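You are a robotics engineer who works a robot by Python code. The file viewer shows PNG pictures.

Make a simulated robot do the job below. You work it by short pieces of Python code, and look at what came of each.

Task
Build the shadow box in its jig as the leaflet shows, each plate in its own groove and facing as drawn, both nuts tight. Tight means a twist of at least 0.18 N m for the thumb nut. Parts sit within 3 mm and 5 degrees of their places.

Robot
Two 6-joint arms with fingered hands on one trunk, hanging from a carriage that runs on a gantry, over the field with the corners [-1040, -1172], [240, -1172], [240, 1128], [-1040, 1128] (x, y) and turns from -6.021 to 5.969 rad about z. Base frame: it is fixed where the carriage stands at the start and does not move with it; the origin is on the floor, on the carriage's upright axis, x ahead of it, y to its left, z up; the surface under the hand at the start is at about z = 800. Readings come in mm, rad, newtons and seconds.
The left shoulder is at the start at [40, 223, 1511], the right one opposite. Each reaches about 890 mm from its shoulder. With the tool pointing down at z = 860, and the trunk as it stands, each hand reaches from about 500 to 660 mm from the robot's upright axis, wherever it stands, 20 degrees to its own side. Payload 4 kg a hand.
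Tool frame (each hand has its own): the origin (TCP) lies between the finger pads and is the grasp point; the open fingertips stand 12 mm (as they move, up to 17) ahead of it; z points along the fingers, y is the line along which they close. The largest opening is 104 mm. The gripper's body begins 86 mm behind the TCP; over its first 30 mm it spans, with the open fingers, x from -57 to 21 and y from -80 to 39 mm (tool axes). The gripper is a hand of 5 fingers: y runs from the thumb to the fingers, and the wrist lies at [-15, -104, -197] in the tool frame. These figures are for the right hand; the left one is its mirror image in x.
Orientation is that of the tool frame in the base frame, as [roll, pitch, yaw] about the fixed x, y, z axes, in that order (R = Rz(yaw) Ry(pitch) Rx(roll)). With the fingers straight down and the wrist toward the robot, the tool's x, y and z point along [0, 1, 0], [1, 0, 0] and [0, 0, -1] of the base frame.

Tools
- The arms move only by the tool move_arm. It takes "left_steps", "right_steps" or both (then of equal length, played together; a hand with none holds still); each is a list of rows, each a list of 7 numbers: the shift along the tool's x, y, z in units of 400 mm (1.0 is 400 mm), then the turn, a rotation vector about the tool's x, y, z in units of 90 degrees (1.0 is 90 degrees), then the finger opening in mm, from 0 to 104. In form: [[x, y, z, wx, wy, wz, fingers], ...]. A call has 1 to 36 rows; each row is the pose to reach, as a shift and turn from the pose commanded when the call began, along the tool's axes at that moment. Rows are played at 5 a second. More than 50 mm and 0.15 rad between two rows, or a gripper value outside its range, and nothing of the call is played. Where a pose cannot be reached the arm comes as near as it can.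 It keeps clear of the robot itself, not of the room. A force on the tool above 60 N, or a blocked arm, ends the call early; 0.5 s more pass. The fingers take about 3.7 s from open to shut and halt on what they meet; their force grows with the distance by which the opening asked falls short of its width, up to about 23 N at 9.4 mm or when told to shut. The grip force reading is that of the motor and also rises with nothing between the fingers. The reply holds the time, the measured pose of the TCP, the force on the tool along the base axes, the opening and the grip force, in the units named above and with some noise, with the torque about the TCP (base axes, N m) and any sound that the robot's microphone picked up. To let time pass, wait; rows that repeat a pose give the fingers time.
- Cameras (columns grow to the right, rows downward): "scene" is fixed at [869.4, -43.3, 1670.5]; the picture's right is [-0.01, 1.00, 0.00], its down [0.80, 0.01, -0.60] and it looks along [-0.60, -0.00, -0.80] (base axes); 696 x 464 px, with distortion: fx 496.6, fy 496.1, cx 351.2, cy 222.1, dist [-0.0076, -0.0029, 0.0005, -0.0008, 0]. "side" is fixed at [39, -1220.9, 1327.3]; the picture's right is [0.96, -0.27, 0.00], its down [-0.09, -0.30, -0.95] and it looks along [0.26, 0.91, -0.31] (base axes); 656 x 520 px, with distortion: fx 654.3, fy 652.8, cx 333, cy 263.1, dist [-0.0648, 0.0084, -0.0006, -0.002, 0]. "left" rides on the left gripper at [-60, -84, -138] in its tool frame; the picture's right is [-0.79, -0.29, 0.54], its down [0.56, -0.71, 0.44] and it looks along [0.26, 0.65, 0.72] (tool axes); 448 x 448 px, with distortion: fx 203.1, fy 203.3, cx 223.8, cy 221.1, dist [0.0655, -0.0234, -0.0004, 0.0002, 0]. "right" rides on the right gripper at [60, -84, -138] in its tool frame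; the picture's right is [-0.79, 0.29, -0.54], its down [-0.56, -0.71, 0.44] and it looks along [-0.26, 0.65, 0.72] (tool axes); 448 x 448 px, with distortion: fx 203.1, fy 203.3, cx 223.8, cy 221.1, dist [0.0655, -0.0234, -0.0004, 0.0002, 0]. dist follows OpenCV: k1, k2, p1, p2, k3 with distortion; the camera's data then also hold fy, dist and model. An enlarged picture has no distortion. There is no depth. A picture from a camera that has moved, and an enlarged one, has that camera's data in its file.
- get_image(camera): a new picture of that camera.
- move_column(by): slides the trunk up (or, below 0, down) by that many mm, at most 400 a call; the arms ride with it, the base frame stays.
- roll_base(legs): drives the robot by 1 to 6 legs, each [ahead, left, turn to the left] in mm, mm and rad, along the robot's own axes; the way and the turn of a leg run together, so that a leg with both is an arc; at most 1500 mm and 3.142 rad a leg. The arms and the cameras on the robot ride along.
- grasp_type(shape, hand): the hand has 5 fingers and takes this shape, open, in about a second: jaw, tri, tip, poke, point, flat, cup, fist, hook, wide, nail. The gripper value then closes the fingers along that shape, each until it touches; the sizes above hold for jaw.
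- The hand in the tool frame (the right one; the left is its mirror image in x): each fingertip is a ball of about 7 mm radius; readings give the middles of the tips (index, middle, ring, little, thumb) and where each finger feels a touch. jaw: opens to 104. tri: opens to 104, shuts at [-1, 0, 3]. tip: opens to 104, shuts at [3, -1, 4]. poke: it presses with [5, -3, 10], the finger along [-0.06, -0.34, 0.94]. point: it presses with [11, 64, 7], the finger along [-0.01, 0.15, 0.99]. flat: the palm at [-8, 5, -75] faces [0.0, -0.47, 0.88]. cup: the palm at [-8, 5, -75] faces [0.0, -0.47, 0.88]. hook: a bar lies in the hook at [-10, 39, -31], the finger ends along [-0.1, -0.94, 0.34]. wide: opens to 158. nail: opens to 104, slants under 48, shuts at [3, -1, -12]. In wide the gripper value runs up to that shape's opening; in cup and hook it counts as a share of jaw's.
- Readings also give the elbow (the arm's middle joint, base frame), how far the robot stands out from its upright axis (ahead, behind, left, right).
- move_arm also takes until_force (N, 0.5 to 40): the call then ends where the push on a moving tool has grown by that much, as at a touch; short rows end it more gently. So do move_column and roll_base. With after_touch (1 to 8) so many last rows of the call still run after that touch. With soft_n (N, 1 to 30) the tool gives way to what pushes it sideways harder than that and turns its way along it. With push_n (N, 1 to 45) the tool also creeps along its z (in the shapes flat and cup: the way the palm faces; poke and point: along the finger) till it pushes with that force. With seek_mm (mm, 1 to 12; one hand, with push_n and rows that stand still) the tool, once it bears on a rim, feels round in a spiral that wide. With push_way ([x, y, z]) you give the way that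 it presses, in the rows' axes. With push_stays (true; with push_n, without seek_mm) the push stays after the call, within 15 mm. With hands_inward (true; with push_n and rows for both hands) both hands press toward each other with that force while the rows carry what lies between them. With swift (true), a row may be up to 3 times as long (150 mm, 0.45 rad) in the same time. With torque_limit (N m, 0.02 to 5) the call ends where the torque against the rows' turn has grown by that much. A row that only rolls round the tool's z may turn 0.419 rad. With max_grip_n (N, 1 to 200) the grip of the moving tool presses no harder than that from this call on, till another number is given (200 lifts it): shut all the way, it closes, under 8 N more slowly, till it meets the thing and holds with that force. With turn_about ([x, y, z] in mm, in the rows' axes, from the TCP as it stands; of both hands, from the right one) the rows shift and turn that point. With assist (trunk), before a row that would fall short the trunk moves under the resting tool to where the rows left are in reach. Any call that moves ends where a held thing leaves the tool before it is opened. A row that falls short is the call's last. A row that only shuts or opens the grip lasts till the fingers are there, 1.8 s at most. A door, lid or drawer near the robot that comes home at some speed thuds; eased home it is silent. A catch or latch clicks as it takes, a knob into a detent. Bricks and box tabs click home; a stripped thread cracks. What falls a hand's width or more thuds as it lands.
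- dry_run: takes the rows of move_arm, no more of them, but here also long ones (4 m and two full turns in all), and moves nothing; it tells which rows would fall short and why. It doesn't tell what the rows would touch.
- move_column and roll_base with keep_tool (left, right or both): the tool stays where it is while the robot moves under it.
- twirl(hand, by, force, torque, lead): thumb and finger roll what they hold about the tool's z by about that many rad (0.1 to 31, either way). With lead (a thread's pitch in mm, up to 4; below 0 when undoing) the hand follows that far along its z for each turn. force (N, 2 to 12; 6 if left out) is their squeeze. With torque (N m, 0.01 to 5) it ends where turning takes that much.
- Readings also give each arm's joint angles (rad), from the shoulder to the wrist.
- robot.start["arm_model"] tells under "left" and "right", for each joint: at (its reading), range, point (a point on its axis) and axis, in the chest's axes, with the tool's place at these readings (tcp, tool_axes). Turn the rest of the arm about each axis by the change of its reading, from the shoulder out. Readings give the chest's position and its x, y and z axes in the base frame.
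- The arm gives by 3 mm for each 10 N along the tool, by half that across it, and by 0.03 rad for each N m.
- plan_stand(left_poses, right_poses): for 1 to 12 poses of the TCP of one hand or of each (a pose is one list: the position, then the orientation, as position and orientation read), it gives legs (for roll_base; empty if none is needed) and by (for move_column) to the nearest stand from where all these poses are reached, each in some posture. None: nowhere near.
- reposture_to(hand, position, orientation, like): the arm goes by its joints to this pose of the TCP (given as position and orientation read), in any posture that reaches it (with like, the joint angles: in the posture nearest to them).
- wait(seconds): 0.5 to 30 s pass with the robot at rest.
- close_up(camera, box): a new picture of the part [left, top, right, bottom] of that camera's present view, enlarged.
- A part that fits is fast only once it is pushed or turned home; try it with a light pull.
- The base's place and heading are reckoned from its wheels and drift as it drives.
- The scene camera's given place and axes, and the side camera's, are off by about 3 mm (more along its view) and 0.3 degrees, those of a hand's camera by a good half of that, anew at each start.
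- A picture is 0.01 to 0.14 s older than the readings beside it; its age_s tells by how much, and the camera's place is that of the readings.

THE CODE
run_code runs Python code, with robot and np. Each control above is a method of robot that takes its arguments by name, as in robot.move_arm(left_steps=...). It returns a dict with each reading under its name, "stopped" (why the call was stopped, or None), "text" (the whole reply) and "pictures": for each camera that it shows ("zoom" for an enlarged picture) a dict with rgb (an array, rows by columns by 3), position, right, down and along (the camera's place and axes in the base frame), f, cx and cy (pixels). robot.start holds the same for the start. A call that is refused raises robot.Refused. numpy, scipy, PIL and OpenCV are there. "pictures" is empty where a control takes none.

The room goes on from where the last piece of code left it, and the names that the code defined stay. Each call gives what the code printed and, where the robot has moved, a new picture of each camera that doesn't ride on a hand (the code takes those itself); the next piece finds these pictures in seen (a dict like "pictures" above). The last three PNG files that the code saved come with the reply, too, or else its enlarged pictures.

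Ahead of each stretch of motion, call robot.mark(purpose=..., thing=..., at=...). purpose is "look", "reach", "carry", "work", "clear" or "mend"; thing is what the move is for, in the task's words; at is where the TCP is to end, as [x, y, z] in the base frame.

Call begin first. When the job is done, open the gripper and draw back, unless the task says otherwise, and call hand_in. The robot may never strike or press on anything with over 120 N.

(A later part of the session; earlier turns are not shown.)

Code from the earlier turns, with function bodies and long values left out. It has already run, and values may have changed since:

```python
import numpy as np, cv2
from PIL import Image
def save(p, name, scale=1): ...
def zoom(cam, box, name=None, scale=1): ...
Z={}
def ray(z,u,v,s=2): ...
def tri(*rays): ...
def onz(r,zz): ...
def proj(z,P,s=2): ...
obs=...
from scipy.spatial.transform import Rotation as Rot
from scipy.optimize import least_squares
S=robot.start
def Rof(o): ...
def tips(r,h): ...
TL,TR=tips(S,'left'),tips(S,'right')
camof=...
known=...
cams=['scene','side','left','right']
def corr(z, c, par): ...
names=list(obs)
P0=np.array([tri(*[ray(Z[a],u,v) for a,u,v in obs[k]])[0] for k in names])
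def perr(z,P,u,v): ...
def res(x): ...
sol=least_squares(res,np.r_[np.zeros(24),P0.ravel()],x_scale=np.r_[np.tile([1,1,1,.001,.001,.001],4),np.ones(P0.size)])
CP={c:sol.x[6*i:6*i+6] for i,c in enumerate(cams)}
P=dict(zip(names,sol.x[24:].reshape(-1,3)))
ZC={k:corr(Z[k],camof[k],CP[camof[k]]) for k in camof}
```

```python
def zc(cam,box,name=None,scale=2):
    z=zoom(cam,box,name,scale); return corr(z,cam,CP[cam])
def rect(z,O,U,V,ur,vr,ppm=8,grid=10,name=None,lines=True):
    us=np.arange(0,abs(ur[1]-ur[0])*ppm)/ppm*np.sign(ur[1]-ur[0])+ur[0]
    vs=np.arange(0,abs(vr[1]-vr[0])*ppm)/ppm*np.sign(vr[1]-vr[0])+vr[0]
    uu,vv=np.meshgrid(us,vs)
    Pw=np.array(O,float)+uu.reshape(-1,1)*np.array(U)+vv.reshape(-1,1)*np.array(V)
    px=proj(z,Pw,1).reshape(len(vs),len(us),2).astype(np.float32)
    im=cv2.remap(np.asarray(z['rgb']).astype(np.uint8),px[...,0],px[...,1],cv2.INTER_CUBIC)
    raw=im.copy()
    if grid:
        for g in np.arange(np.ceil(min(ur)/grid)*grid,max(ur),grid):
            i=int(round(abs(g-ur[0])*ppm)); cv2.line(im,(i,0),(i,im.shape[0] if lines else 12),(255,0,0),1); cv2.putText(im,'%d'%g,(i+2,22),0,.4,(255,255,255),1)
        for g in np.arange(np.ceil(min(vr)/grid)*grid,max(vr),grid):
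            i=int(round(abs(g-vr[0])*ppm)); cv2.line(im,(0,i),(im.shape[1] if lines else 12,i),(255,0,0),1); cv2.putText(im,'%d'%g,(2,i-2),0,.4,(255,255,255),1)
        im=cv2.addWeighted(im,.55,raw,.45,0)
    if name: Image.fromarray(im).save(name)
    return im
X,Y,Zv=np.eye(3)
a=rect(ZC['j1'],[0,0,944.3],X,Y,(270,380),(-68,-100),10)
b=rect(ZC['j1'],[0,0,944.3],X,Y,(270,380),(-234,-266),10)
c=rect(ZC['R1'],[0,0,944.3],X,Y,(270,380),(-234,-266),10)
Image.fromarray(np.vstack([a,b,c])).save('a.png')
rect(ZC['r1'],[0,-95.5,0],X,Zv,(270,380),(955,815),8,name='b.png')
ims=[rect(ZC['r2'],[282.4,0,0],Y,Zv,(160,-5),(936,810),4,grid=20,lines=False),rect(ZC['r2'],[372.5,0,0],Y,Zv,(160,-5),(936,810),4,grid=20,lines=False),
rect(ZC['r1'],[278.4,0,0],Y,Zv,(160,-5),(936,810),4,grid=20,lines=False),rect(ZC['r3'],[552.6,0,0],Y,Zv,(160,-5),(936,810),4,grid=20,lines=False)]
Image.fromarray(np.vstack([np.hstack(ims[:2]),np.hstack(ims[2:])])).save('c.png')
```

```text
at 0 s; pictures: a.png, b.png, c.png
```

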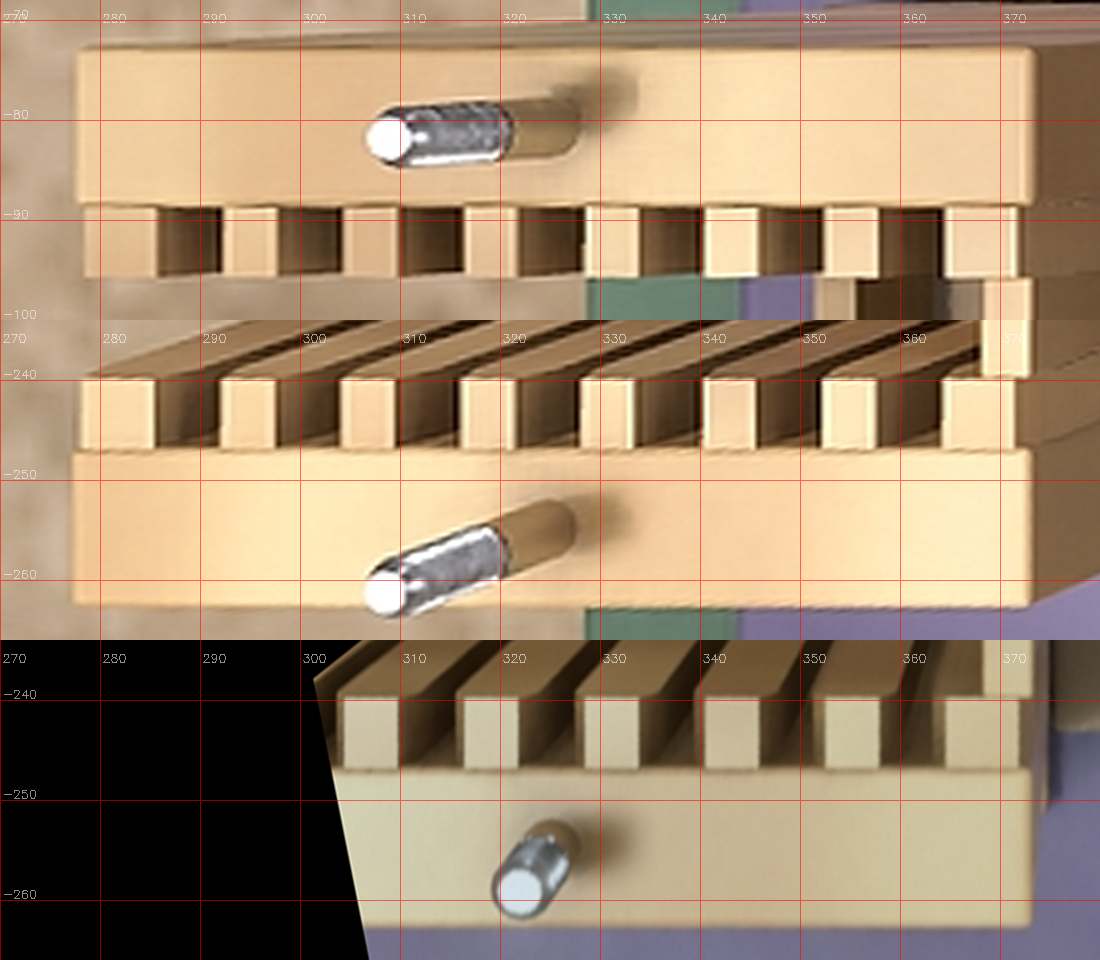

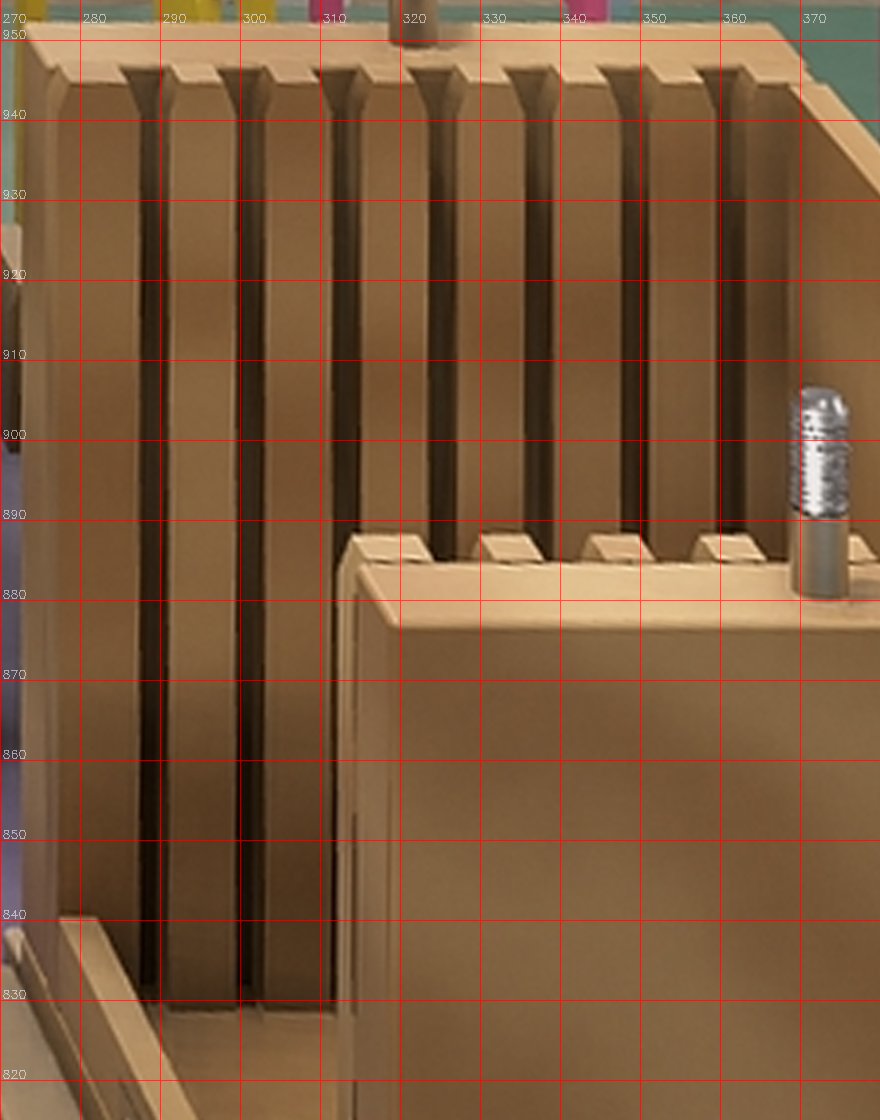

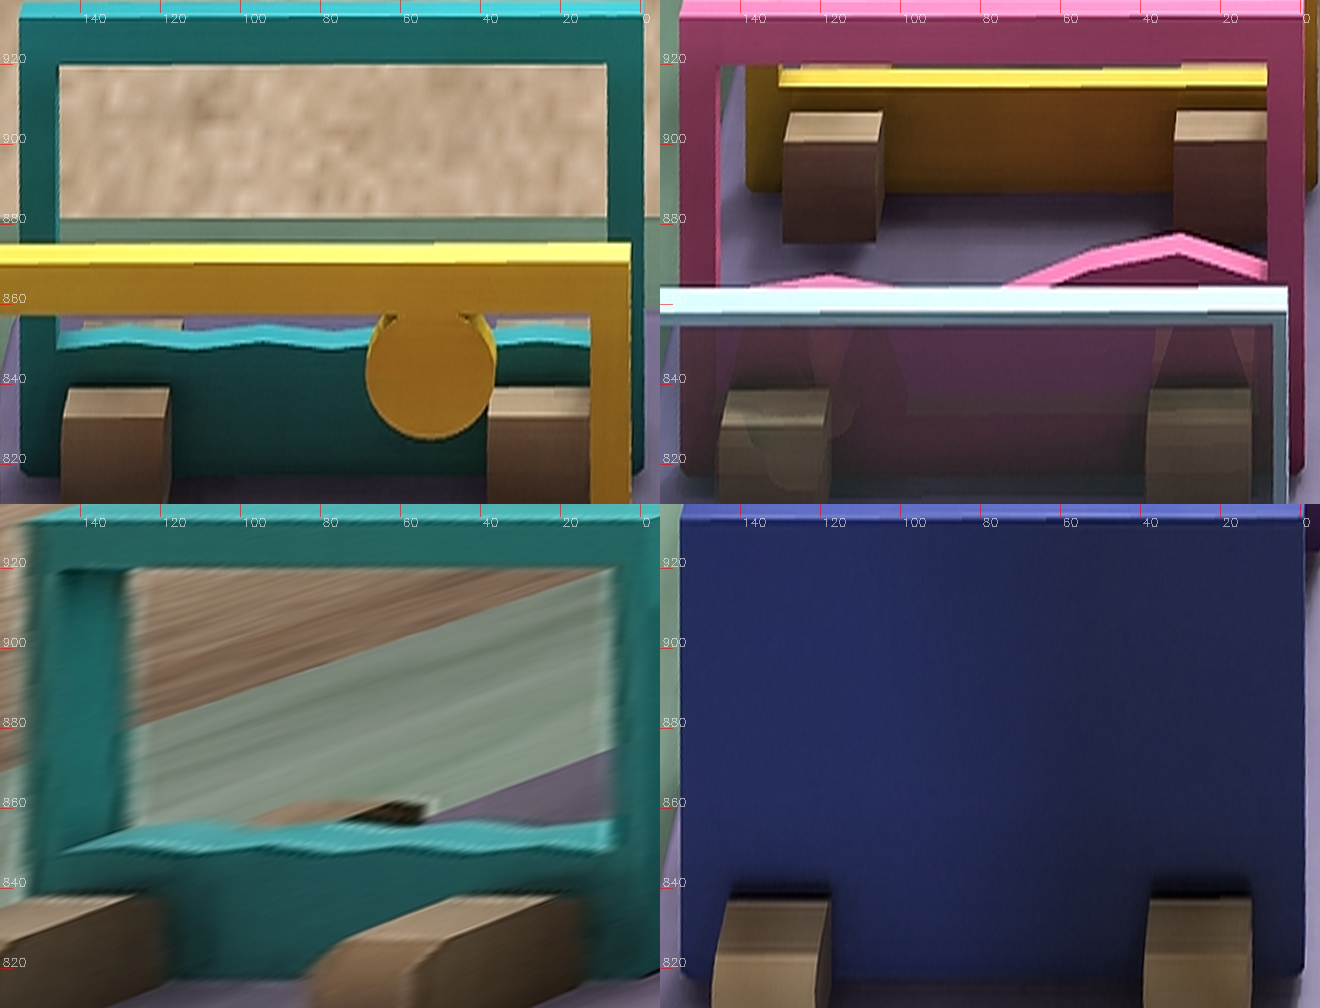

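```python
Z['p5']=zoom('side',[440,222,490,262],'a.png',2)
Z['p6']=zoom('side',[465,238,515,278],'b.png',2)
Z['p5L']=zoom('left',[345,20,448,160],'c.png',2)
AM=S['arm_model']
def fk(h,q):
    m=AM[h]; R=np.eye(3); t=np.zeros(3); pts=[]
    for i in range(7):
        a=np.array(m['axis'][i]); p=np.array(m['point'][i]); pts.append(R@p+t)
        if i==2: continue
        Ri=Rot.from_rotvec(a/np.linalg.norm(a)*(q[i]-m['at'][i])).as_matrix()
        t=t+R@(p-Ri@p); R=R@Ri
    return R@np.array(m['tcp'])+t, R@np.array(m['tool_axes']).T, pts
idx=[0,1,3,4,5,6]
def ik(h,p,R,q0):
    m=AM[h]; lo=np.array(m['range'])[idx,0]; hi=np.array(m['range'])[idx,1]
    def f(x):
        q=np.zeros(7); q[idx]=x; pp,RR,_=fk(h,q)
        return np.r_[pp-p,300*Rot.from_matrix(RR@R.T).as_rotvec()]
    s=least_squares(f,np.clip(np.array(q0)[idx],lo+1e-3,hi-1e-3),bounds=(lo,hi),max_nfev=60)
    q=np.zeros(7); q[idx]=s.x
    return q,np.linalg.norm(s.fun),np.min(np.minimum(s.x-lo,hi-s.x))
RD=np.array([[0,1,0],[1,0,0],[0,0,-1.]]).T
q0=np.array(AM['left']['at'])
for zz in (-430,-580,-700):
    print('z',zz)
    for yy in (50,100,150,200,250,300,350,400,450):
        row=[]
        for xx in (300,350,400,450,500,550,600,650,700,750):
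            q,e,mg=ik('left',np.array([xx,yy,zz]),RD,q0)
            row.append('%5.2f'%mg if e<.5 else '   --')
        print(yy,' '.join(row))
```

```text
z -430
50    --    --    --    --    --    --    --    --  0.03    --
100    --    --    --    --    --    --    --  0.05  0.10    --
150    --    --    --    --    --  0.04  0.10  0.14  0.18  0.21
200    --    --  0.03  0.09  0.14  0.19  0.22  0.25  0.27  0.29
250  0.06  0.17  0.29  0.31  0.32  0.34  0.35  0.36  0.36  0.37
300  0.07  0.17  0.29  0.43  0.51  0.49  0.48  0.47  0.46  0.38
350  0.13  0.20  0.32  0.46  0.61  0.65  0.60  0.57  0.55    --
400    --  0.28  0.37  0.50  0.66  0.77  0.72  0.67  0.63    --
450    --    --  0.46  0.58  0.73  0.83  0.83  0.76  0.61    --
z -580
50    --    --    --    --    --    --  0.03  0.09    --    --
100    --    --    --    --  0.01  0.05  0.10  0.14    --    --
150    --    --  0.03  0.07  0.11  0.15  0.18  0.21    --    --
200  0.13  0.15  0.18  0.20  0.23  0.25  0.27  0.29    --    --
250  0.32  0.33  0.34  0.34  0.35  0.36  0.36  0.37    --    --
300  0.52  0.51  0.50  0.48  0.47  0.47  0.46  0.45    --    --
350  0.59  0.67  0.65  0.62  0.60  0.57  0.55  0.53    --    --
400  0.57  0.72  0.80  0.75  0.71  0.67  0.64    --    --    --
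450  0.56  0.73  0.89  0.87  0.81  0.76  0.72    --    --    --
z -700
50    --    --  0.02  0.05  0.10    --    --    --    --    --
100  0.03  0.05  0.08  0.11  0.14  0.06    --    --    --    --
150  0.12  0.14  0.16  0.18  0.20  0.24    --    --    --    --
200  0.23  0.24  0.25  0.27  0.28  0.30    --    --    --    --
250  0.35  0.35  0.36  0.36  0.37  0.37    --    --    --    --
300  0.47  0.47  0.46  0.46  0.45  0.45    --    --    --    --
350  0.59  0.58  0.57  0.56  0.54  0.33    --    --    --    --
400  0.71  0.69  0.67  0.65  0.63    --    --    --    --    --
450  0.81  0.79  0.77  0.74  0.50    --    --    --    --    --
at 0 s; pictures: a.png, b.png, c.png
```

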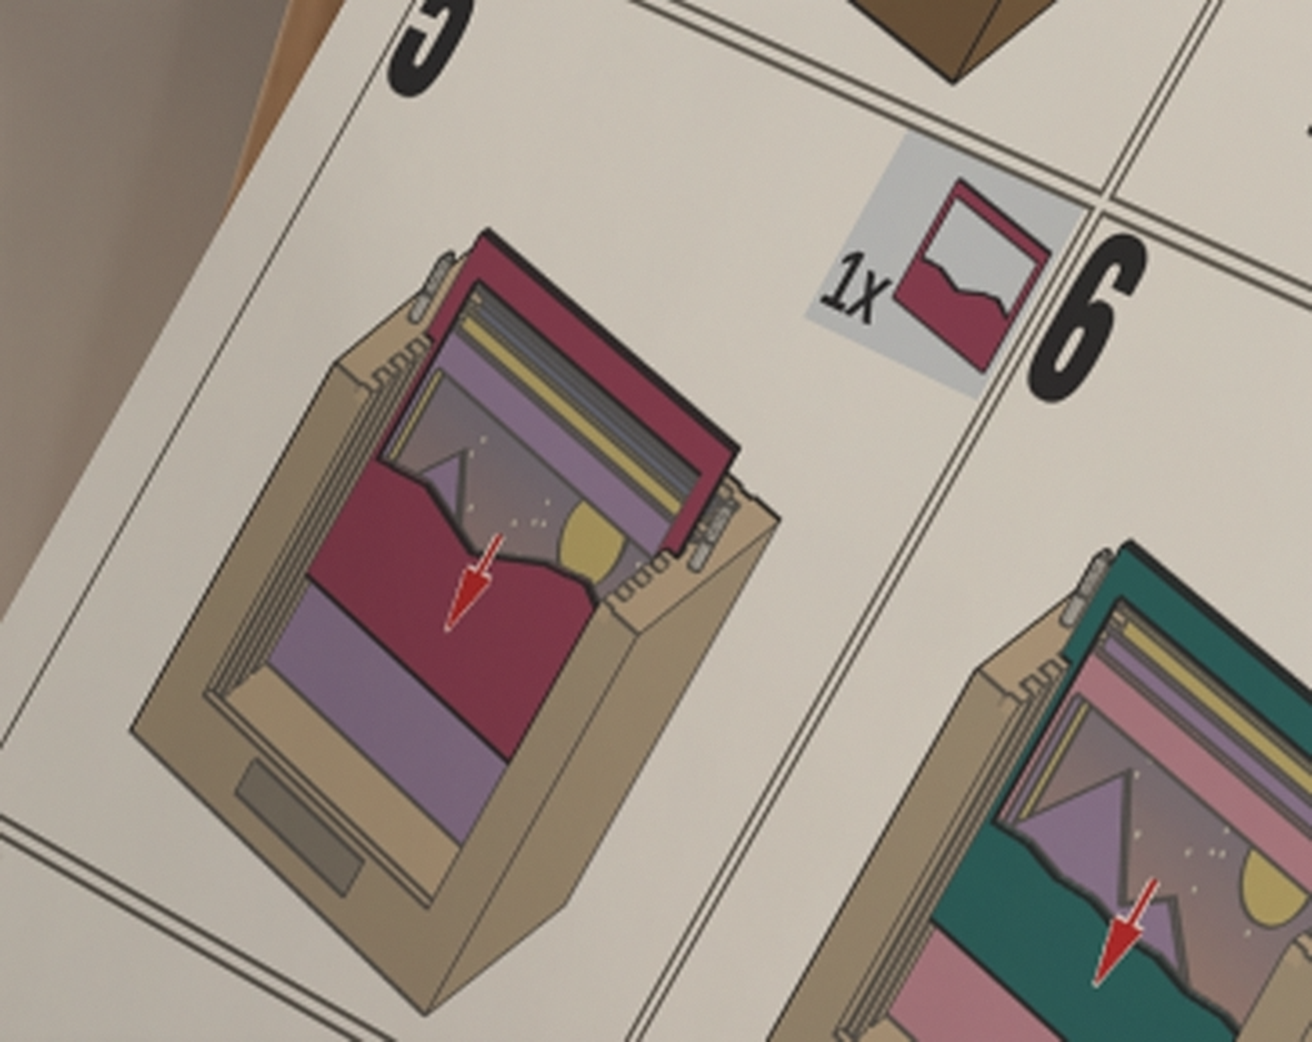

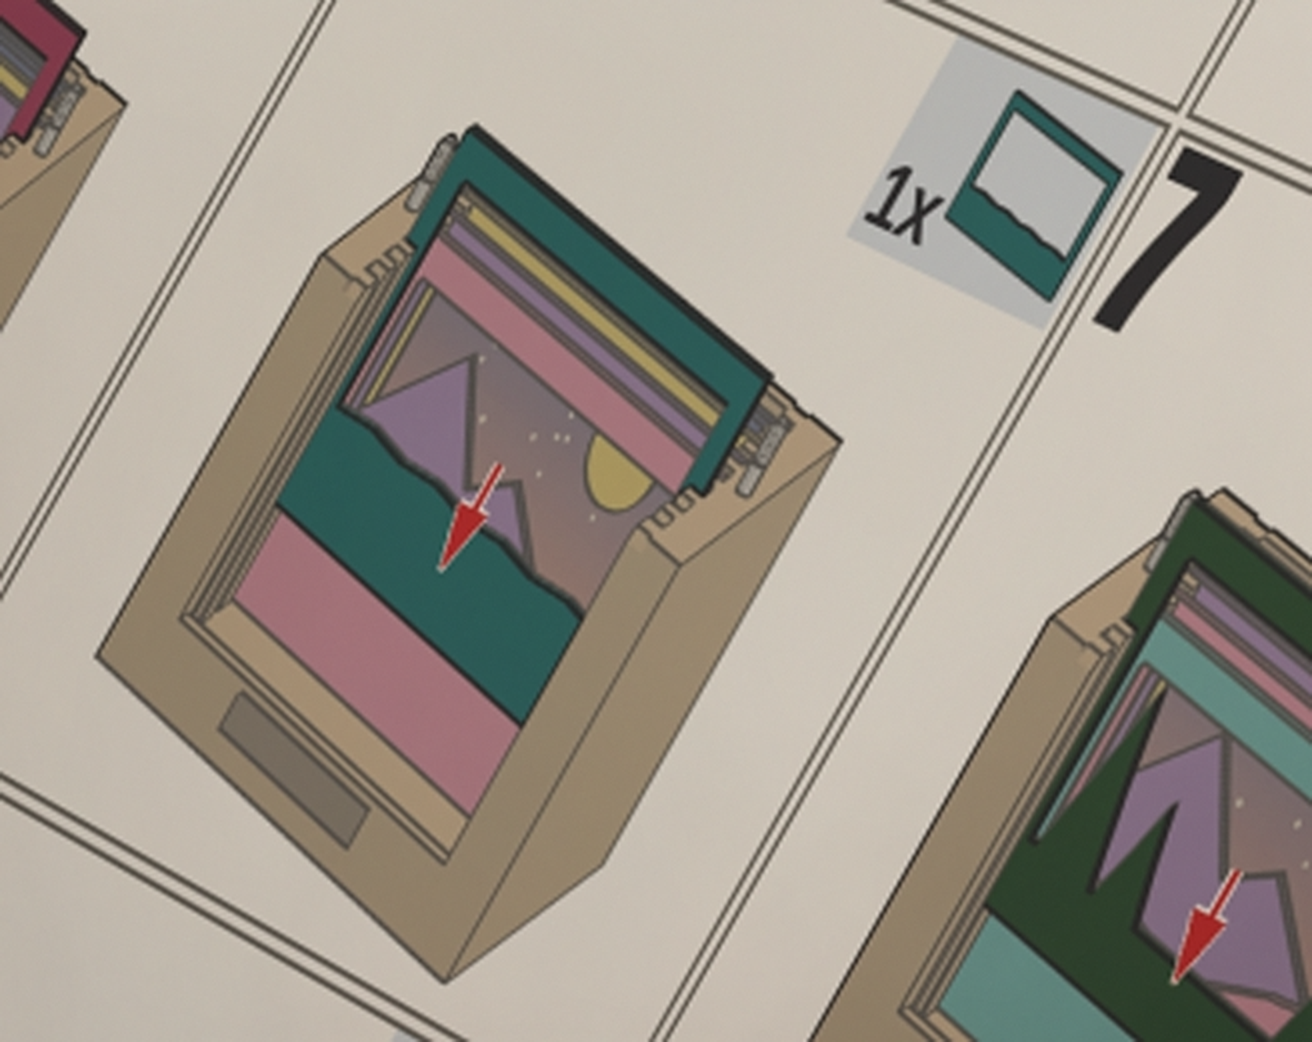

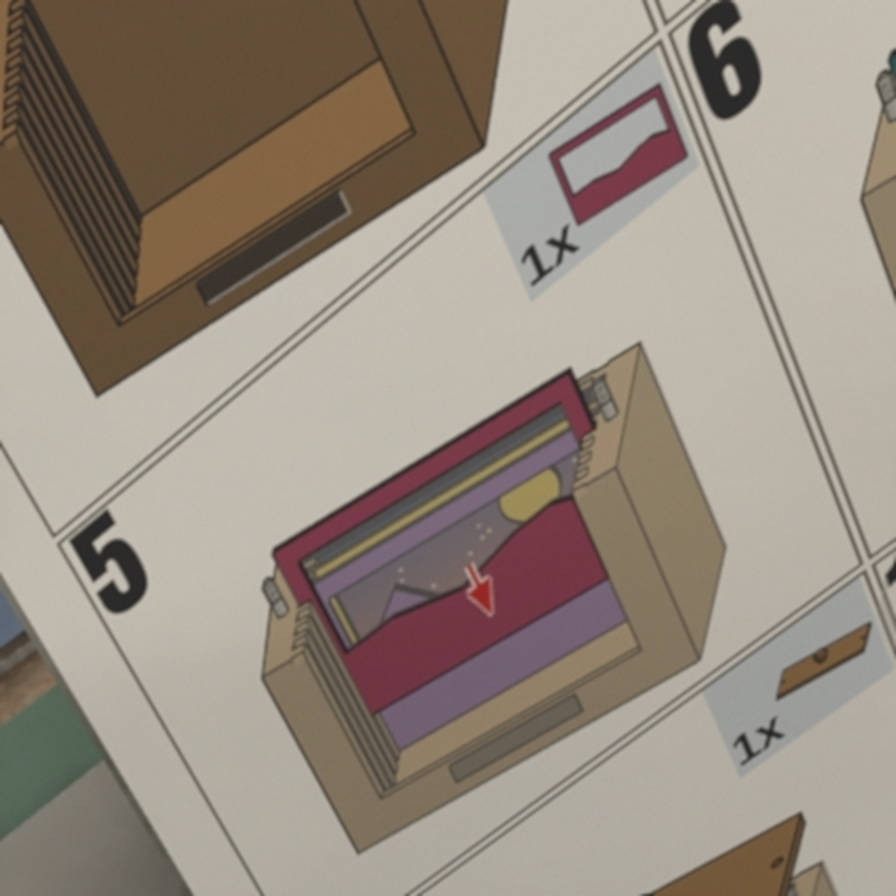

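```python
import time
def Rz(a): return Rot.from_rotvec([0,0,a]).as_matrix()
def marg(h,p,R,st,q0=None):
    bx,by,hd,dz=st
    pc=Rz(-hd)@(np.array(p,float)-[bx,by,1510.5+dz])
    q,e,mg=ik(h,pc,Rz(-hd)@R,np.array([.2,.2,0,1.5,.3,-1.1,0]) if q0 is None else q0)
    return (mg if e<.5 else -e/100),q
poses=[((280,77.5,929),0),((551,77.5,929),0),((280,77.5,1090),0),((551,77.5,1070),0),((289,-168,1090),0),((361,-168,1090),0),((289,-168,955),0),((510,-168,855),0)]
t=time.time()
for st in [(-90,-390,0,-40),(-120,-390,0,-70),(-100,-420,0,-50),(-120,-330,-.2,-50),(-150,-280,-.35,-50),(-130,-330,-.35,-50),(-130,-250,-.5,-50),(-130,-300,-.5,-50),(-110,-350,-.35,-30),(-100,-300,-.6,-30)]:
    m=[marg('left',p,Rz(y)@RD,st)[0] for p,y in poses]
    n=[[marg('left',p,Rz(y)@RD,st)[0] for y in (0,-.8,-1.57)] for p in [(319,-390,812),(325,-255,975)]]
    print(st,np.array(m),np.array(n).ravel())
print(time.time()-t)
print(robot.plan_stand(left_poses=[[*p,3.1416,0,1.5708] for p,y in poses])['text'])
```

```text
(-90, -390, 0, -40) [ 0.73  0.5  -0.36  0.82  0.07  0.16  0.2   0.32] [-0.39 -0.07  0.08 -0.26  0.17  0.16]
(-120, -390, 0, -70) [ 0.7  -0.03 -0.31  0.79  0.09  0.17  0.19  0.32] [-0.56 -0.11  0.07 -0.26  0.17  0.11]
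(-100, -420, 0, -50) [ 0.76 -0.08 -0.44  0.85  0.14  0.31  0.32  0.37] [-0.37  0.03  0.13 -0.04  0.29  0.14]
(-120, -330, -0.2, -50) [ 0.48  0.86 -0.7   0.83  0.04  0.21  0.18  0.39] [-0.31  0.01  0.13 -0.21  0.2   0.25]
(-150, -280, -0.35, -50) [ 0.38  0.94 -0.76  0.87  0.07  0.27  0.19  0.45] [-0.08  0.06  0.19 -0.07  0.25  0.35]
(-130, -330, -0.35, -50) [ 0.17  1.04 -1.11  0.98  0.04  0.22  0.36  0.53] [0.01 0.11 0.25 0.07 0.41 0.4 ]
(-130, -250, -0.5, -50) [ 0.1   1.11 -0.89  0.79  0.04  0.22  0.19  0.52] [ 0.    0.08  0.23 -0.03  0.29  0.45]
(-130, -300, -0.5, -50) [-0.11  1.07 -1.22 -0.04 -0.04  0.14  0.38  0.62] [0.05 0.16 0.31 0.13 0.37 0.47]
(-110, -350, -0.35, -30) [ 0.17  1.02 -1.12  1.    0.03  0.19  0.41  0.56] [0.04 0.14 0.27 0.12 0.42 0.47]
(-100, -300, -0.6, -30) [-0.27  0.74 -1.34 -0.5  -0.16  0.06  0.38  0.69] [0.09 0.19 0.36 0.17 0.32 0.38]
3.5240559577941895
legs: None
by: None
at 0 s; pictures: scene, side
```

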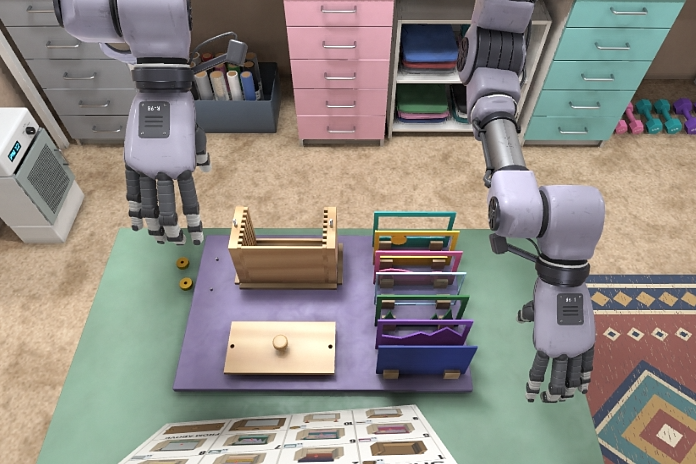

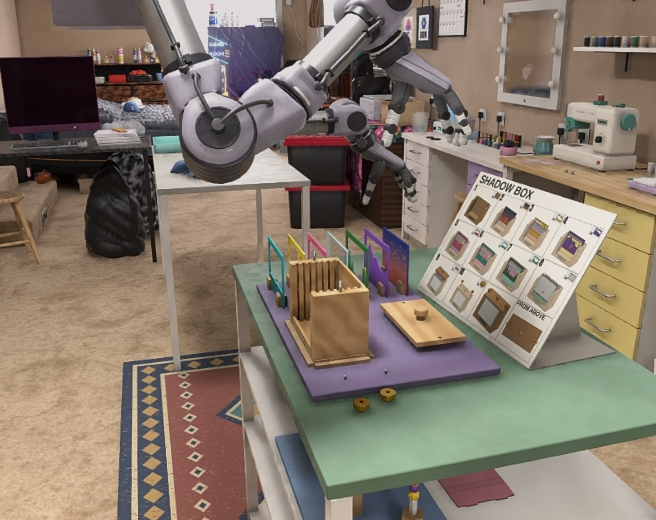

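```python
for st in [(-90,-390,0,-40),(-90,-370,0,0),(-100,-400,.15,-20)]:
    print(st)
    for p in [(551,77.5,929),(551,77.5,1070),(415,77.5,929),(415,77.5,1090),(325,77.5,1090),(280,77.5,929),(280,77.5,1000),(280,77.5,1090),(280,20,1090),(285,-70,1090),(289,-168,1090),(361,-168,1090),(289,-168,955),(510,-168,855)]:
        m,q=marg('left',p,RD,st); print(p,round(m,2),q)
```

```text
(-90, -390, 0, -40)
(551, 77.5, 929) 0.5 [ 0.74  0.33  0.    0.53  0.52 -0.7  -0.45]
(551, 77.5, 1070) 0.82 [ 0.6   0.42  0.    1.18  0.45 -1.17 -0.17]
(415, 77.5, 929) 0.89 [ 0.1   0.48  0.    1.41  0.54 -0.88 -0.1 ]
(415, 77.5, 1090) 0.68 [ 0.07  0.74  0.    1.84  0.66 -1.2   0.19]
(325, 77.5, 1090) -0.05 [-0.62  1.39  0.    2.07  0.54 -0.63  0.93]
(280, 77.5, 929) 0.73 [-0.41  0.7   0.    1.78  0.52 -0.69  0.22]
(280, 77.5, 1000) 0.53 [-0.57  0.98  0.    1.98  0.48 -0.67  0.56]
(280, 77.5, 1090) -0.36 [-0.7   1.36  0.    2.11  0.39 -0.66  1.03]
(280, 20, 1090) -0.11 [-0.7   1.29  0.    2.26  0.3  -0.79  1.06]
(285, -70, 1090) 0.11 [-0.28  0.39  0.    2.4   0.23 -1.44  0.29]
(289, -168, 1090) 0.07 [-0.14 -0.33  0.    2.36 -0.23 -1.55 -0.23]
(361, -168, 1090) 0.16 [ 0.05 -0.24  0.    2.16 -0.2  -1.54 -0.13]
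(289, -168, 955) 0.2 [-0.3  -0.21  0.    2.03 -0.14 -1.08 -0.1 ]
(510, -168, 855) 0.32 [ 0.41 -0.08  0.    0.86 -0.14 -0.63  0.09]
(-90, -370, 0, 0)
(551, 77.5, 929) -0.08 [ 0.82  0.28  0.    0.28  0.57 -0.52 -0.56]
(551, 77.5, 1070) 0.76 [ 0.58  0.36  0.    1.12  0.41 -1.08 -0.17]
(415, 77.5, 929) 0.8 [ 0.12  0.4   0.    1.3   0.49 -0.8  -0.15]
(415, 77.5, 1090) 0.73 [ 0.06  0.62  0.    1.79  0.55 -1.17  0.14]
(325, 77.5, 1090) 0.46 [-0.37  0.94  0.    2.05  0.57 -0.91  0.49]
(280, 77.5, 929) 0.8 [-0.35  0.55  0.    1.69  0.47 -0.68  0.1 ]
(280, 77.5, 1000) 0.6 [-0.46  0.73  0.    1.91  0.46 -0.75  0.33]
(280, 77.5, 1090) -0.04 [-0.81  1.35  0.    2.09  0.21 -0.55  1.17]
(280, 20, 1090) 0.27 [-0.5   0.83  0.    2.24  0.37 -1.    0.58]
(285, -70, 1090) 0.2 [-0.29  0.19  0.    2.31  0.12 -1.37  0.13]
(289, -168, 1090) 0.0 [-0.21 -0.4   0.    2.26 -0.26 -1.37 -0.26]
(361, -168, 1090) 0.09 [-0.01 -0.31  0.    2.06 -0.25 -1.39 -0.15]
(289, -168, 955) 0.15 [-0.3  -0.25  0.    1.89 -0.18 -0.93 -0.1 ]
(510, -168, 855) 0.3 [ 0.52 -0.11  0.    0.5  -0.28 -0.39  0.25]
(-100, -400, 0.15, -20)
(551, 77.5, 929) -0.38 [ 0.91  0.17  0.    0.26  0.47 -0.54 -0.57]
(551, 77.5, 1070) 0.61 [ 0.87  0.21  0.    0.73  0.35 -1.   -0.36]
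(415, 77.5, 929) 0.68 [ 0.36  0.28  0.    1.11  0.48 -0.88 -0.36]
(415, 77.5, 1090) 0.7 [ 0.36  0.39  0.    1.6   0.48 -1.31 -0.13]
(325, 77.5, 1090) 0.59 [ 0.04  0.62  0.    1.92  0.62 -1.24  0.06]
(280, 77.5, 929) 0.86 [-0.1   0.46  0.    1.61  0.56 -0.87 -0.17]
(280, 77.5, 1000) 0.68 [-0.15  0.58  0.    1.83  0.58 -1.   -0.01]
(280, 77.5, 1090) 0.46 [-0.17  0.8   0.    2.05  0.67 -1.1   0.21]
(280, 20, 1090) 0.36 [-0.13  0.56  0.    2.15  0.49 -1.29  0.16]
(285, -70, 1090) 0.3 [-0.06  0.08  0.    2.21  0.15 -1.51 -0.08]
(289, -168, 1090) -0.07 [-0.06 -0.4   0.    2.19 -0.21 -1.49 -0.36]
(361, -168, 1090) 0.02 [ 0.12 -0.38  0.    1.96 -0.24 -1.44 -0.28]
(289, -168, 955) 0.11 [-0.17 -0.29  0.    1.86 -0.13 -1.04 -0.27]
(510, -168, 855) -0.07 [ 0.75 -0.17  0.    0.14 -0.33 -0.25  0.21]
at 0 s; pictures: none, as the robot has not moved
```

```python
pp=[(551,77.5,929),(280,77.5,980),(284,35,1088),(289,-168,1088),(510,-168,855),(325,-168,1000)]
out=[]
for bx in (-70,-100,-130):
  for by in (-400,-430,-460):
    for hd in (-.1,0,.1):
      for dz in (-40,-70,-100):
        st=(bx,by,hd,dz); m=[marg('left',p,RD,st)[0] for p in pp]; out.append((min(m),st,np.array(m)))
out.sort(key=lambda a:-a[0])
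for o in out[:12]: print(round(o[0],2),o[1],o[2])
```

```text
-0.04 (-70, -400, 0.1, -40) [ 0.3   0.59  0.26 -0.04  0.25  0.1 ]
-0.07 (-100, -400, 0.1, -100) [ 0.47  0.5   0.22 -0.07  0.24  0.06]
-0.08 (-100, -400, 0.1, -70) [-0.08  0.58  0.27 -0.04  0.25  0.09]
-0.08 (-70, -400, 0.1, -70) [ 0.66  0.51 -0.07 -0.08  0.24  0.07]
-0.09 (-100, -430, 0.1, -100) [-0.07  0.57 -0.09  0.14  0.29  0.2 ]
-0.11 (-70, -430, 0.1, -40) [-0.11  0.65 -0.04  0.15  0.3   0.23]
-0.13 (-100, -400, 0, -40) [-0.06  0.62 -0.13  0.15  0.34  0.23]
-0.14 (-130, -400, 0, -70) [-0.14  0.6  -0.08  0.16  0.34  0.24]
-0.18 (-130, -400, 0.1, -100) [-0.18  0.58  0.3  -0.02  0.24  0.09]
-0.18 (-100, -430, 0.1, -70) [-0.18  0.64  0.33  0.16  0.3   0.22]
-0.19 (-100, -460, 0.1, -100) [-0.19  0.64 -0.17  0.13  0.35  0.34]
-0.19 (-70, -430, 0.1, -70) [ 0.43  0.58 -0.19  0.09  0.29  0.21]
at 0 s; pictures: none, as the robot has not moved
```

```python
pp=[(551,77.5,929),(280,77.5,970),(280,40,1055),(295,22,1088),(326,40,1075),(289,-168,1085),(510,-168,855)]
out=[]
for bx in (-70,-80,-90):
  for by in (-415,-430,-445):
    for hd in (.05,.1,.15):
      for dz in (-40,-55,-70,-85):
        st=(bx,by,hd,dz); m=[]
        for p in pp:
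            mg,q=marg('left',p,RD,st); m.append(min(mg,1.25-q[1]))
            if m[-1]<0: break
        out.append((min(m),st,np.array(m)))
out.sort(key=lambda a:-a[0])
for o in out[:12]: print(round(o[0],2),o[1],o[2])
```

```text
0.05 (-70, -415, 0.1, -55) [0.39 0.43 0.14 0.17 0.38 0.05 0.27]
0.05 (-70, -430, 0.15, -85) [0.34 0.41 0.12 0.2  0.4  0.05 0.25]
0.05 (-80, -415, 0.1, -70) [0.37 0.41 0.11 0.17 0.39 0.05 0.27]
0.04 (-90, -415, 0.1, -85) [0.31 0.4  0.1  0.19 0.39 0.04 0.27]
-0.01 (-80, -415, 0.15, -85) [-0.01]
-0.03 (-70, -445, 0.05, -55) [-0.03]
-0.03 (-80, -445, 0.05, -70) [-0.03]
-0.03 (-70, -430, 0.05, -40) [-0.03]
-0.03 (-80, -430, 0.05, -55) [-0.03]
-0.03 (-70, -445, 0.1, -70) [-0.03]
-0.04 (-90, -445, 0.05, -85) [-0.04]
-0.04 (-90, -430, 0.05, -70) [-0.04]
at 0 s; pictures: none, as the robot has not moved
```

```python
pp=[(505.6,77.5,929),(510,-168,852),(289,-168,1085),(280,40,1055),(295,22,1088),(326,40,1075)]
out=[]
for bx in (-90,-105,-120,-135):
  for by in (-420,-440,-460):
    for hd in (0,.07,.14):
      for dz in (-20,-40,-60):
        st=(bx,by,hd,dz); m=[]
        for p in pp:
            mg,q=marg('left',p,RD,st); m.append(min(mg,1.25-q[1],q[3]-.3))
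            if m[-1]<0: break
        out.append((min(m),st,np.array(m)))
out.sort(key=lambda a:-a[0])
for o in out[:14]: print(round(o[0],2),o[1],o[2])
for p in [(551,77.5,929),(551,77.5,1090)]: print(marg('left',p,RD,(-34,-139,0,0)))
# leaflet corners
zs=zc('side',[405,160,635,380],'a.png'); ZC['lf_side']=zs
zr=zc('right',[20,40,270,290],'b.png'); ZC['lf_R']=zr
ZC['knob']=zc('side',[375,288,480,358],'c.png')
```

```text
0.17 (-90, -420, 0.07, -20) [0.24 0.24 0.17 0.34 0.35 0.47]
0.17 (-105, -420, 0.07, -40) [0.23 0.27 0.17 0.33 0.36 0.48]
0.16 (-120, -420, 0.07, -60) [0.19 0.29 0.16 0.32 0.37 0.49]
0.16 (-90, -420, 0.07, -40) [0.42 0.31 0.16 0.23 0.25 0.41]
0.16 (-90, -440, 0.14, -60) [0.25 0.28 0.16 0.33 0.36 0.51]
0.15 (-105, -420, 0.07, -60) [0.41 0.31 0.15 0.22 0.26 0.42]
0.11 (-90, -440, 0.07, -40) [0.29 0.34 0.19 0.13 0.11 0.33]
0.11 (-105, -420, 0, -20) [0.24 0.25 0.22 0.15 0.11 0.31]
0.11 (-105, -440, 0.07, -60) [0.26 0.34 0.19 0.11 0.13 0.35]
0.08 (-120, -420, 0, -40) [0.23 0.29 0.22 0.1  0.08 0.31]
0.07 (-135, -420, 0, -60) [0.2  0.31 0.23 0.07 0.09 0.32]
0.06 (-90, -420, 0.07, -60) [0.55 0.31 0.14 0.06 0.08 0.34]
0.05 (-90, -420, 0.14, -40) [0.21 0.26 0.05 0.43 0.37 0.51]
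0.05 (-105, -420, 0.14, -60) [0.17 0.25 0.05 0.43 0.37 0.52]
(np.float64(0.2948028116740998), array([ 0.32, -0.11,  0.  ,  1.12, -0.14, -0.79,  0.07]))
(np.float64(0.25169050146084665), array([ 0.34, -0.15,  0.  ,  1.61, -0.15, -1.31, -0.01]))
at 0 s; pictures: a.png, b.png, c.png
```

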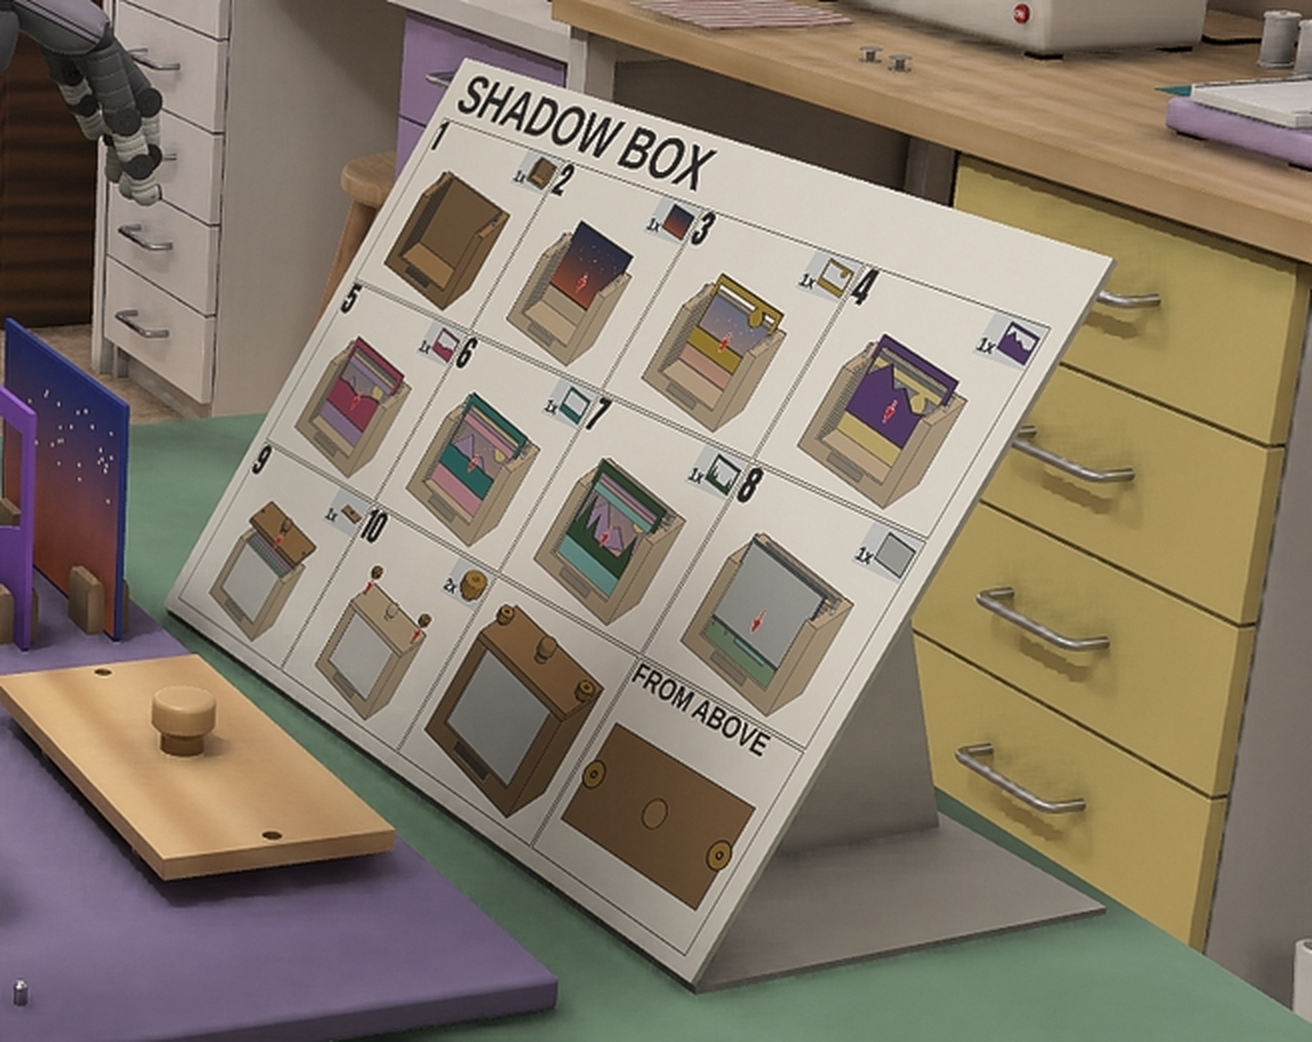

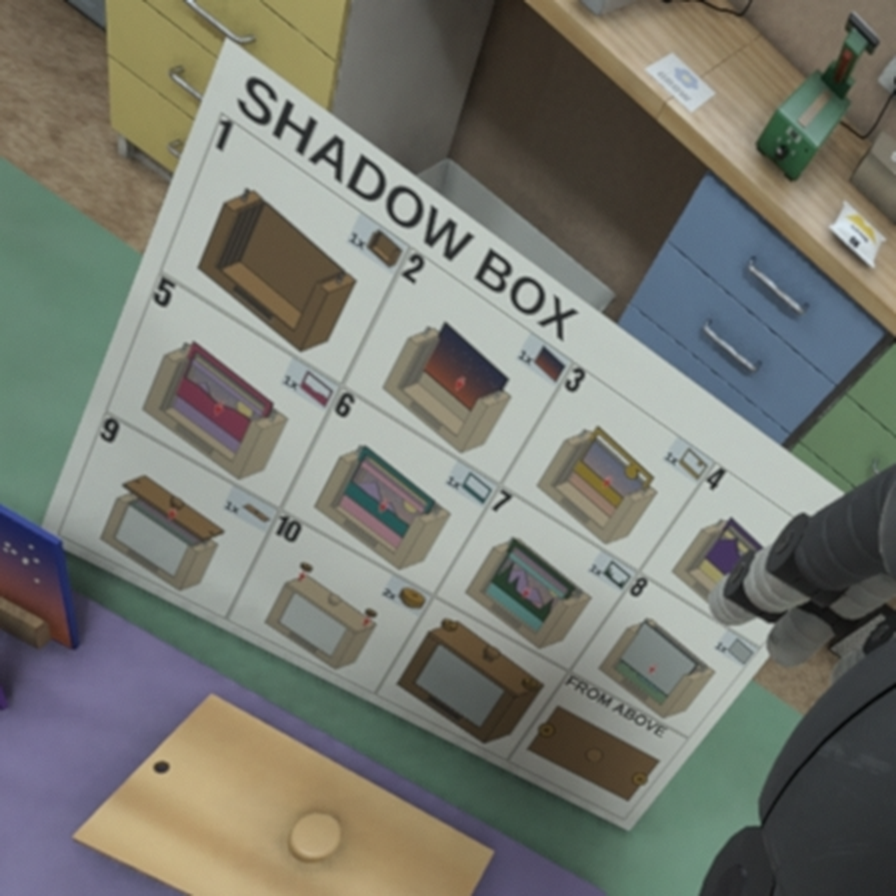

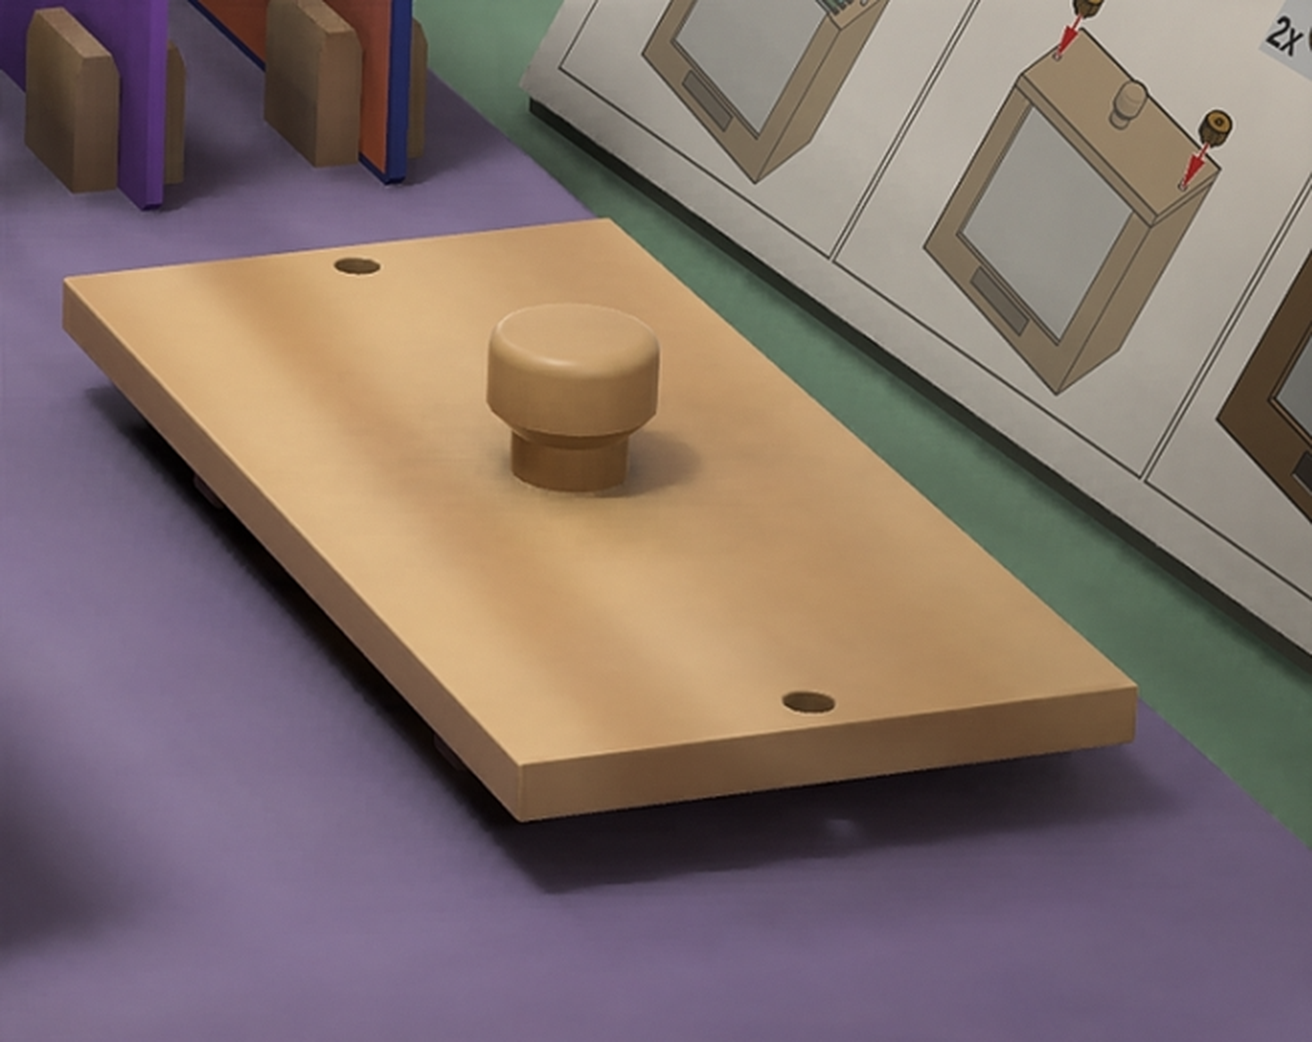

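```python
print('leaflet top left',tri(ray(zs,464,58),ray(zr,226,39)))
print('leaflet bottom right',tri(ray(zs,692,984),ray(zr,629,830)))
print('knob top',tri(ray(ZC['knob'],574,334),ray(ZC['d1'],686,393)))
print('knob dia',np.linalg.norm(onz(ray(ZC['knob'],488,370),855)-onz(ray(ZC['knob'],659,370),855)))
def ony(r,yy):
    o,d=r; return o+d*(yy-o[1])/d[1]
print('knob lower edge',ony(ray(ZC['knob'],573,435),-167.8-11.8),'lid bottom',ony(ray(ZC['knob'],521,821),-263))
n=ZC['n1']; print('nut dia',np.linalg.norm(onz(ray(n,366,680),814)-onz(ray(n,586,680),814)),'knurl bottom',ony(ray(n,476,799),-390.1-11.4),'collar bottom',ony(ray(n,476,811),-390.1-6.6))

class St: pass
C=St(); C.p=np.array(S['left_position'],float); C.R=RD.copy(); C.g=104.; C.last=S
def sync(r):
    C.p=np.array(r['left_position'],float); C.R=Rof(r['left_orientation']); C.last=r
def show(r,full=False):
    C.last=r
    if full: print(r['text']); return
    e=np.degrees(Rot.from_matrix(Rof(r['left_orientation'])@RD.T).as_rotvec())
    print('t',r['clock'],'stop:',r['stopped'],'| pos',r['left_position'],'rot',e,'F',r['left_force'],'M',r['left_moment'],'w',r['left_width'],'gf',r['left_grip_force'],'chest',r['chest position'])
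    print('   q',r['left_joint angles'],'tips',r['left_fingertips'])
    for l in r['text'].split('\n'):
        k=l.split(':')[0]
        if k not in S: print('   >',l)
def rows_of(poses):
    rows=[]
    for p,R,g in poses:
        rows.append([*(C.R.T@(np.array(p)-C.p)/400),*(Rot.from_matrix(C.R.T@R).as_rotvec()/(np.pi/2)),float(g)])
    return [[float(v) for v in r] for r in rows]
def path(wps,step=35,blend=25,minrows=2):
    # wps: (position, R or None, opening or None); rounded corners, eased speed
    ps=[C.p];Rs=[C.R];gs=[C.g]
    for p,R,g in wps:
        ps.append(np.array(p,float));Rs.append(Rs[-1] if R is None else R);gs.append(gs[-1] if g is None else g)
    rv=np.array([Rot.from_matrix(R@C.R.T).as_rotvec() for R in Rs]); ps=np.array(ps)
    L=np.r_[0,np.cumsum(np.maximum(np.maximum(np.linalg.norm(np.diff(ps,axis=0),axis=1),np.linalg.norm(np.diff(rv,axis=0),axis=1)*step/.13),1e-3))]
    n=max(minrows,int(np.ceil(L[-1]/step))+(2 if L[-1]>step else 0))
    w=np.ones(n)
    if n>=5: w[0]=w[-1]=.35; w[1]=w[-2]=.75
    elif n>=3: w[0]=w[-1]=.5
    s=np.cumsum(w)/w.sum()*L[-1]
    A=np.c_[ps,rv]; at=lambda t:np.array([np.interp(t,L,A[:,i]) for i in range(6)])
    out=[]
    for t in s:
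        b=min(blend,t,L[-1]-t); v=at(t+np.linspace(-b,b,21)).mean(1)
        out.append((v[:3],Rot.from_rotvec(v[3:]).as_matrix()@C.R,gs[min(np.searchsorted(L,t-1e-6),len(gs)-1)]))
    return out
def play(poses,quiet=False,**kw):
    r=robot.move_arm(left_steps=rows_of(poses),**kw)
    if r['stopped'] or 'push_n' in kw or 'soft_n' in kw: sync(r); C.g=poses[-1][2]
    else: C.p,C.R,C.g=np.array(poses[-1][0],float),poses[-1][1],poses[-1][2]
    C.last=r
    if not quiet: show(r); print('   cmd',C.p)
    return r
def go(wps,step=35,blend=25,minrows=2,**kw): return play(path(wps,step,blend,minrows),**kw)
```

```text
leaflet top left (array([ 751.01,   78.41, 1065.54]), [np.float64(0.17791090189524184), np.float64(0.17791090189502065)])
leaflet bottom right (array([ 635.25, -352.36,  805.31]), [np.float64(0.031244942472028515), np.float64(0.031244942472047902)])
knob top (array([ 510.39, -167.77,  859.79]), [np.float64(0.1637569831972542), np.float64(0.16375698319738868)])
knob dia 26.009287002100997
knob lower edge [ 505.85 -179.6   848.45] lid bottom [ 463.16 -263.    828.64]
nut dia 25.702963975480113 knurl bottom [ 315.58 -401.5   805.4 ] collar bottom [ 317.22 -396.7   800.72]
at 0 s; pictures: none, as the robot has not moved
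```

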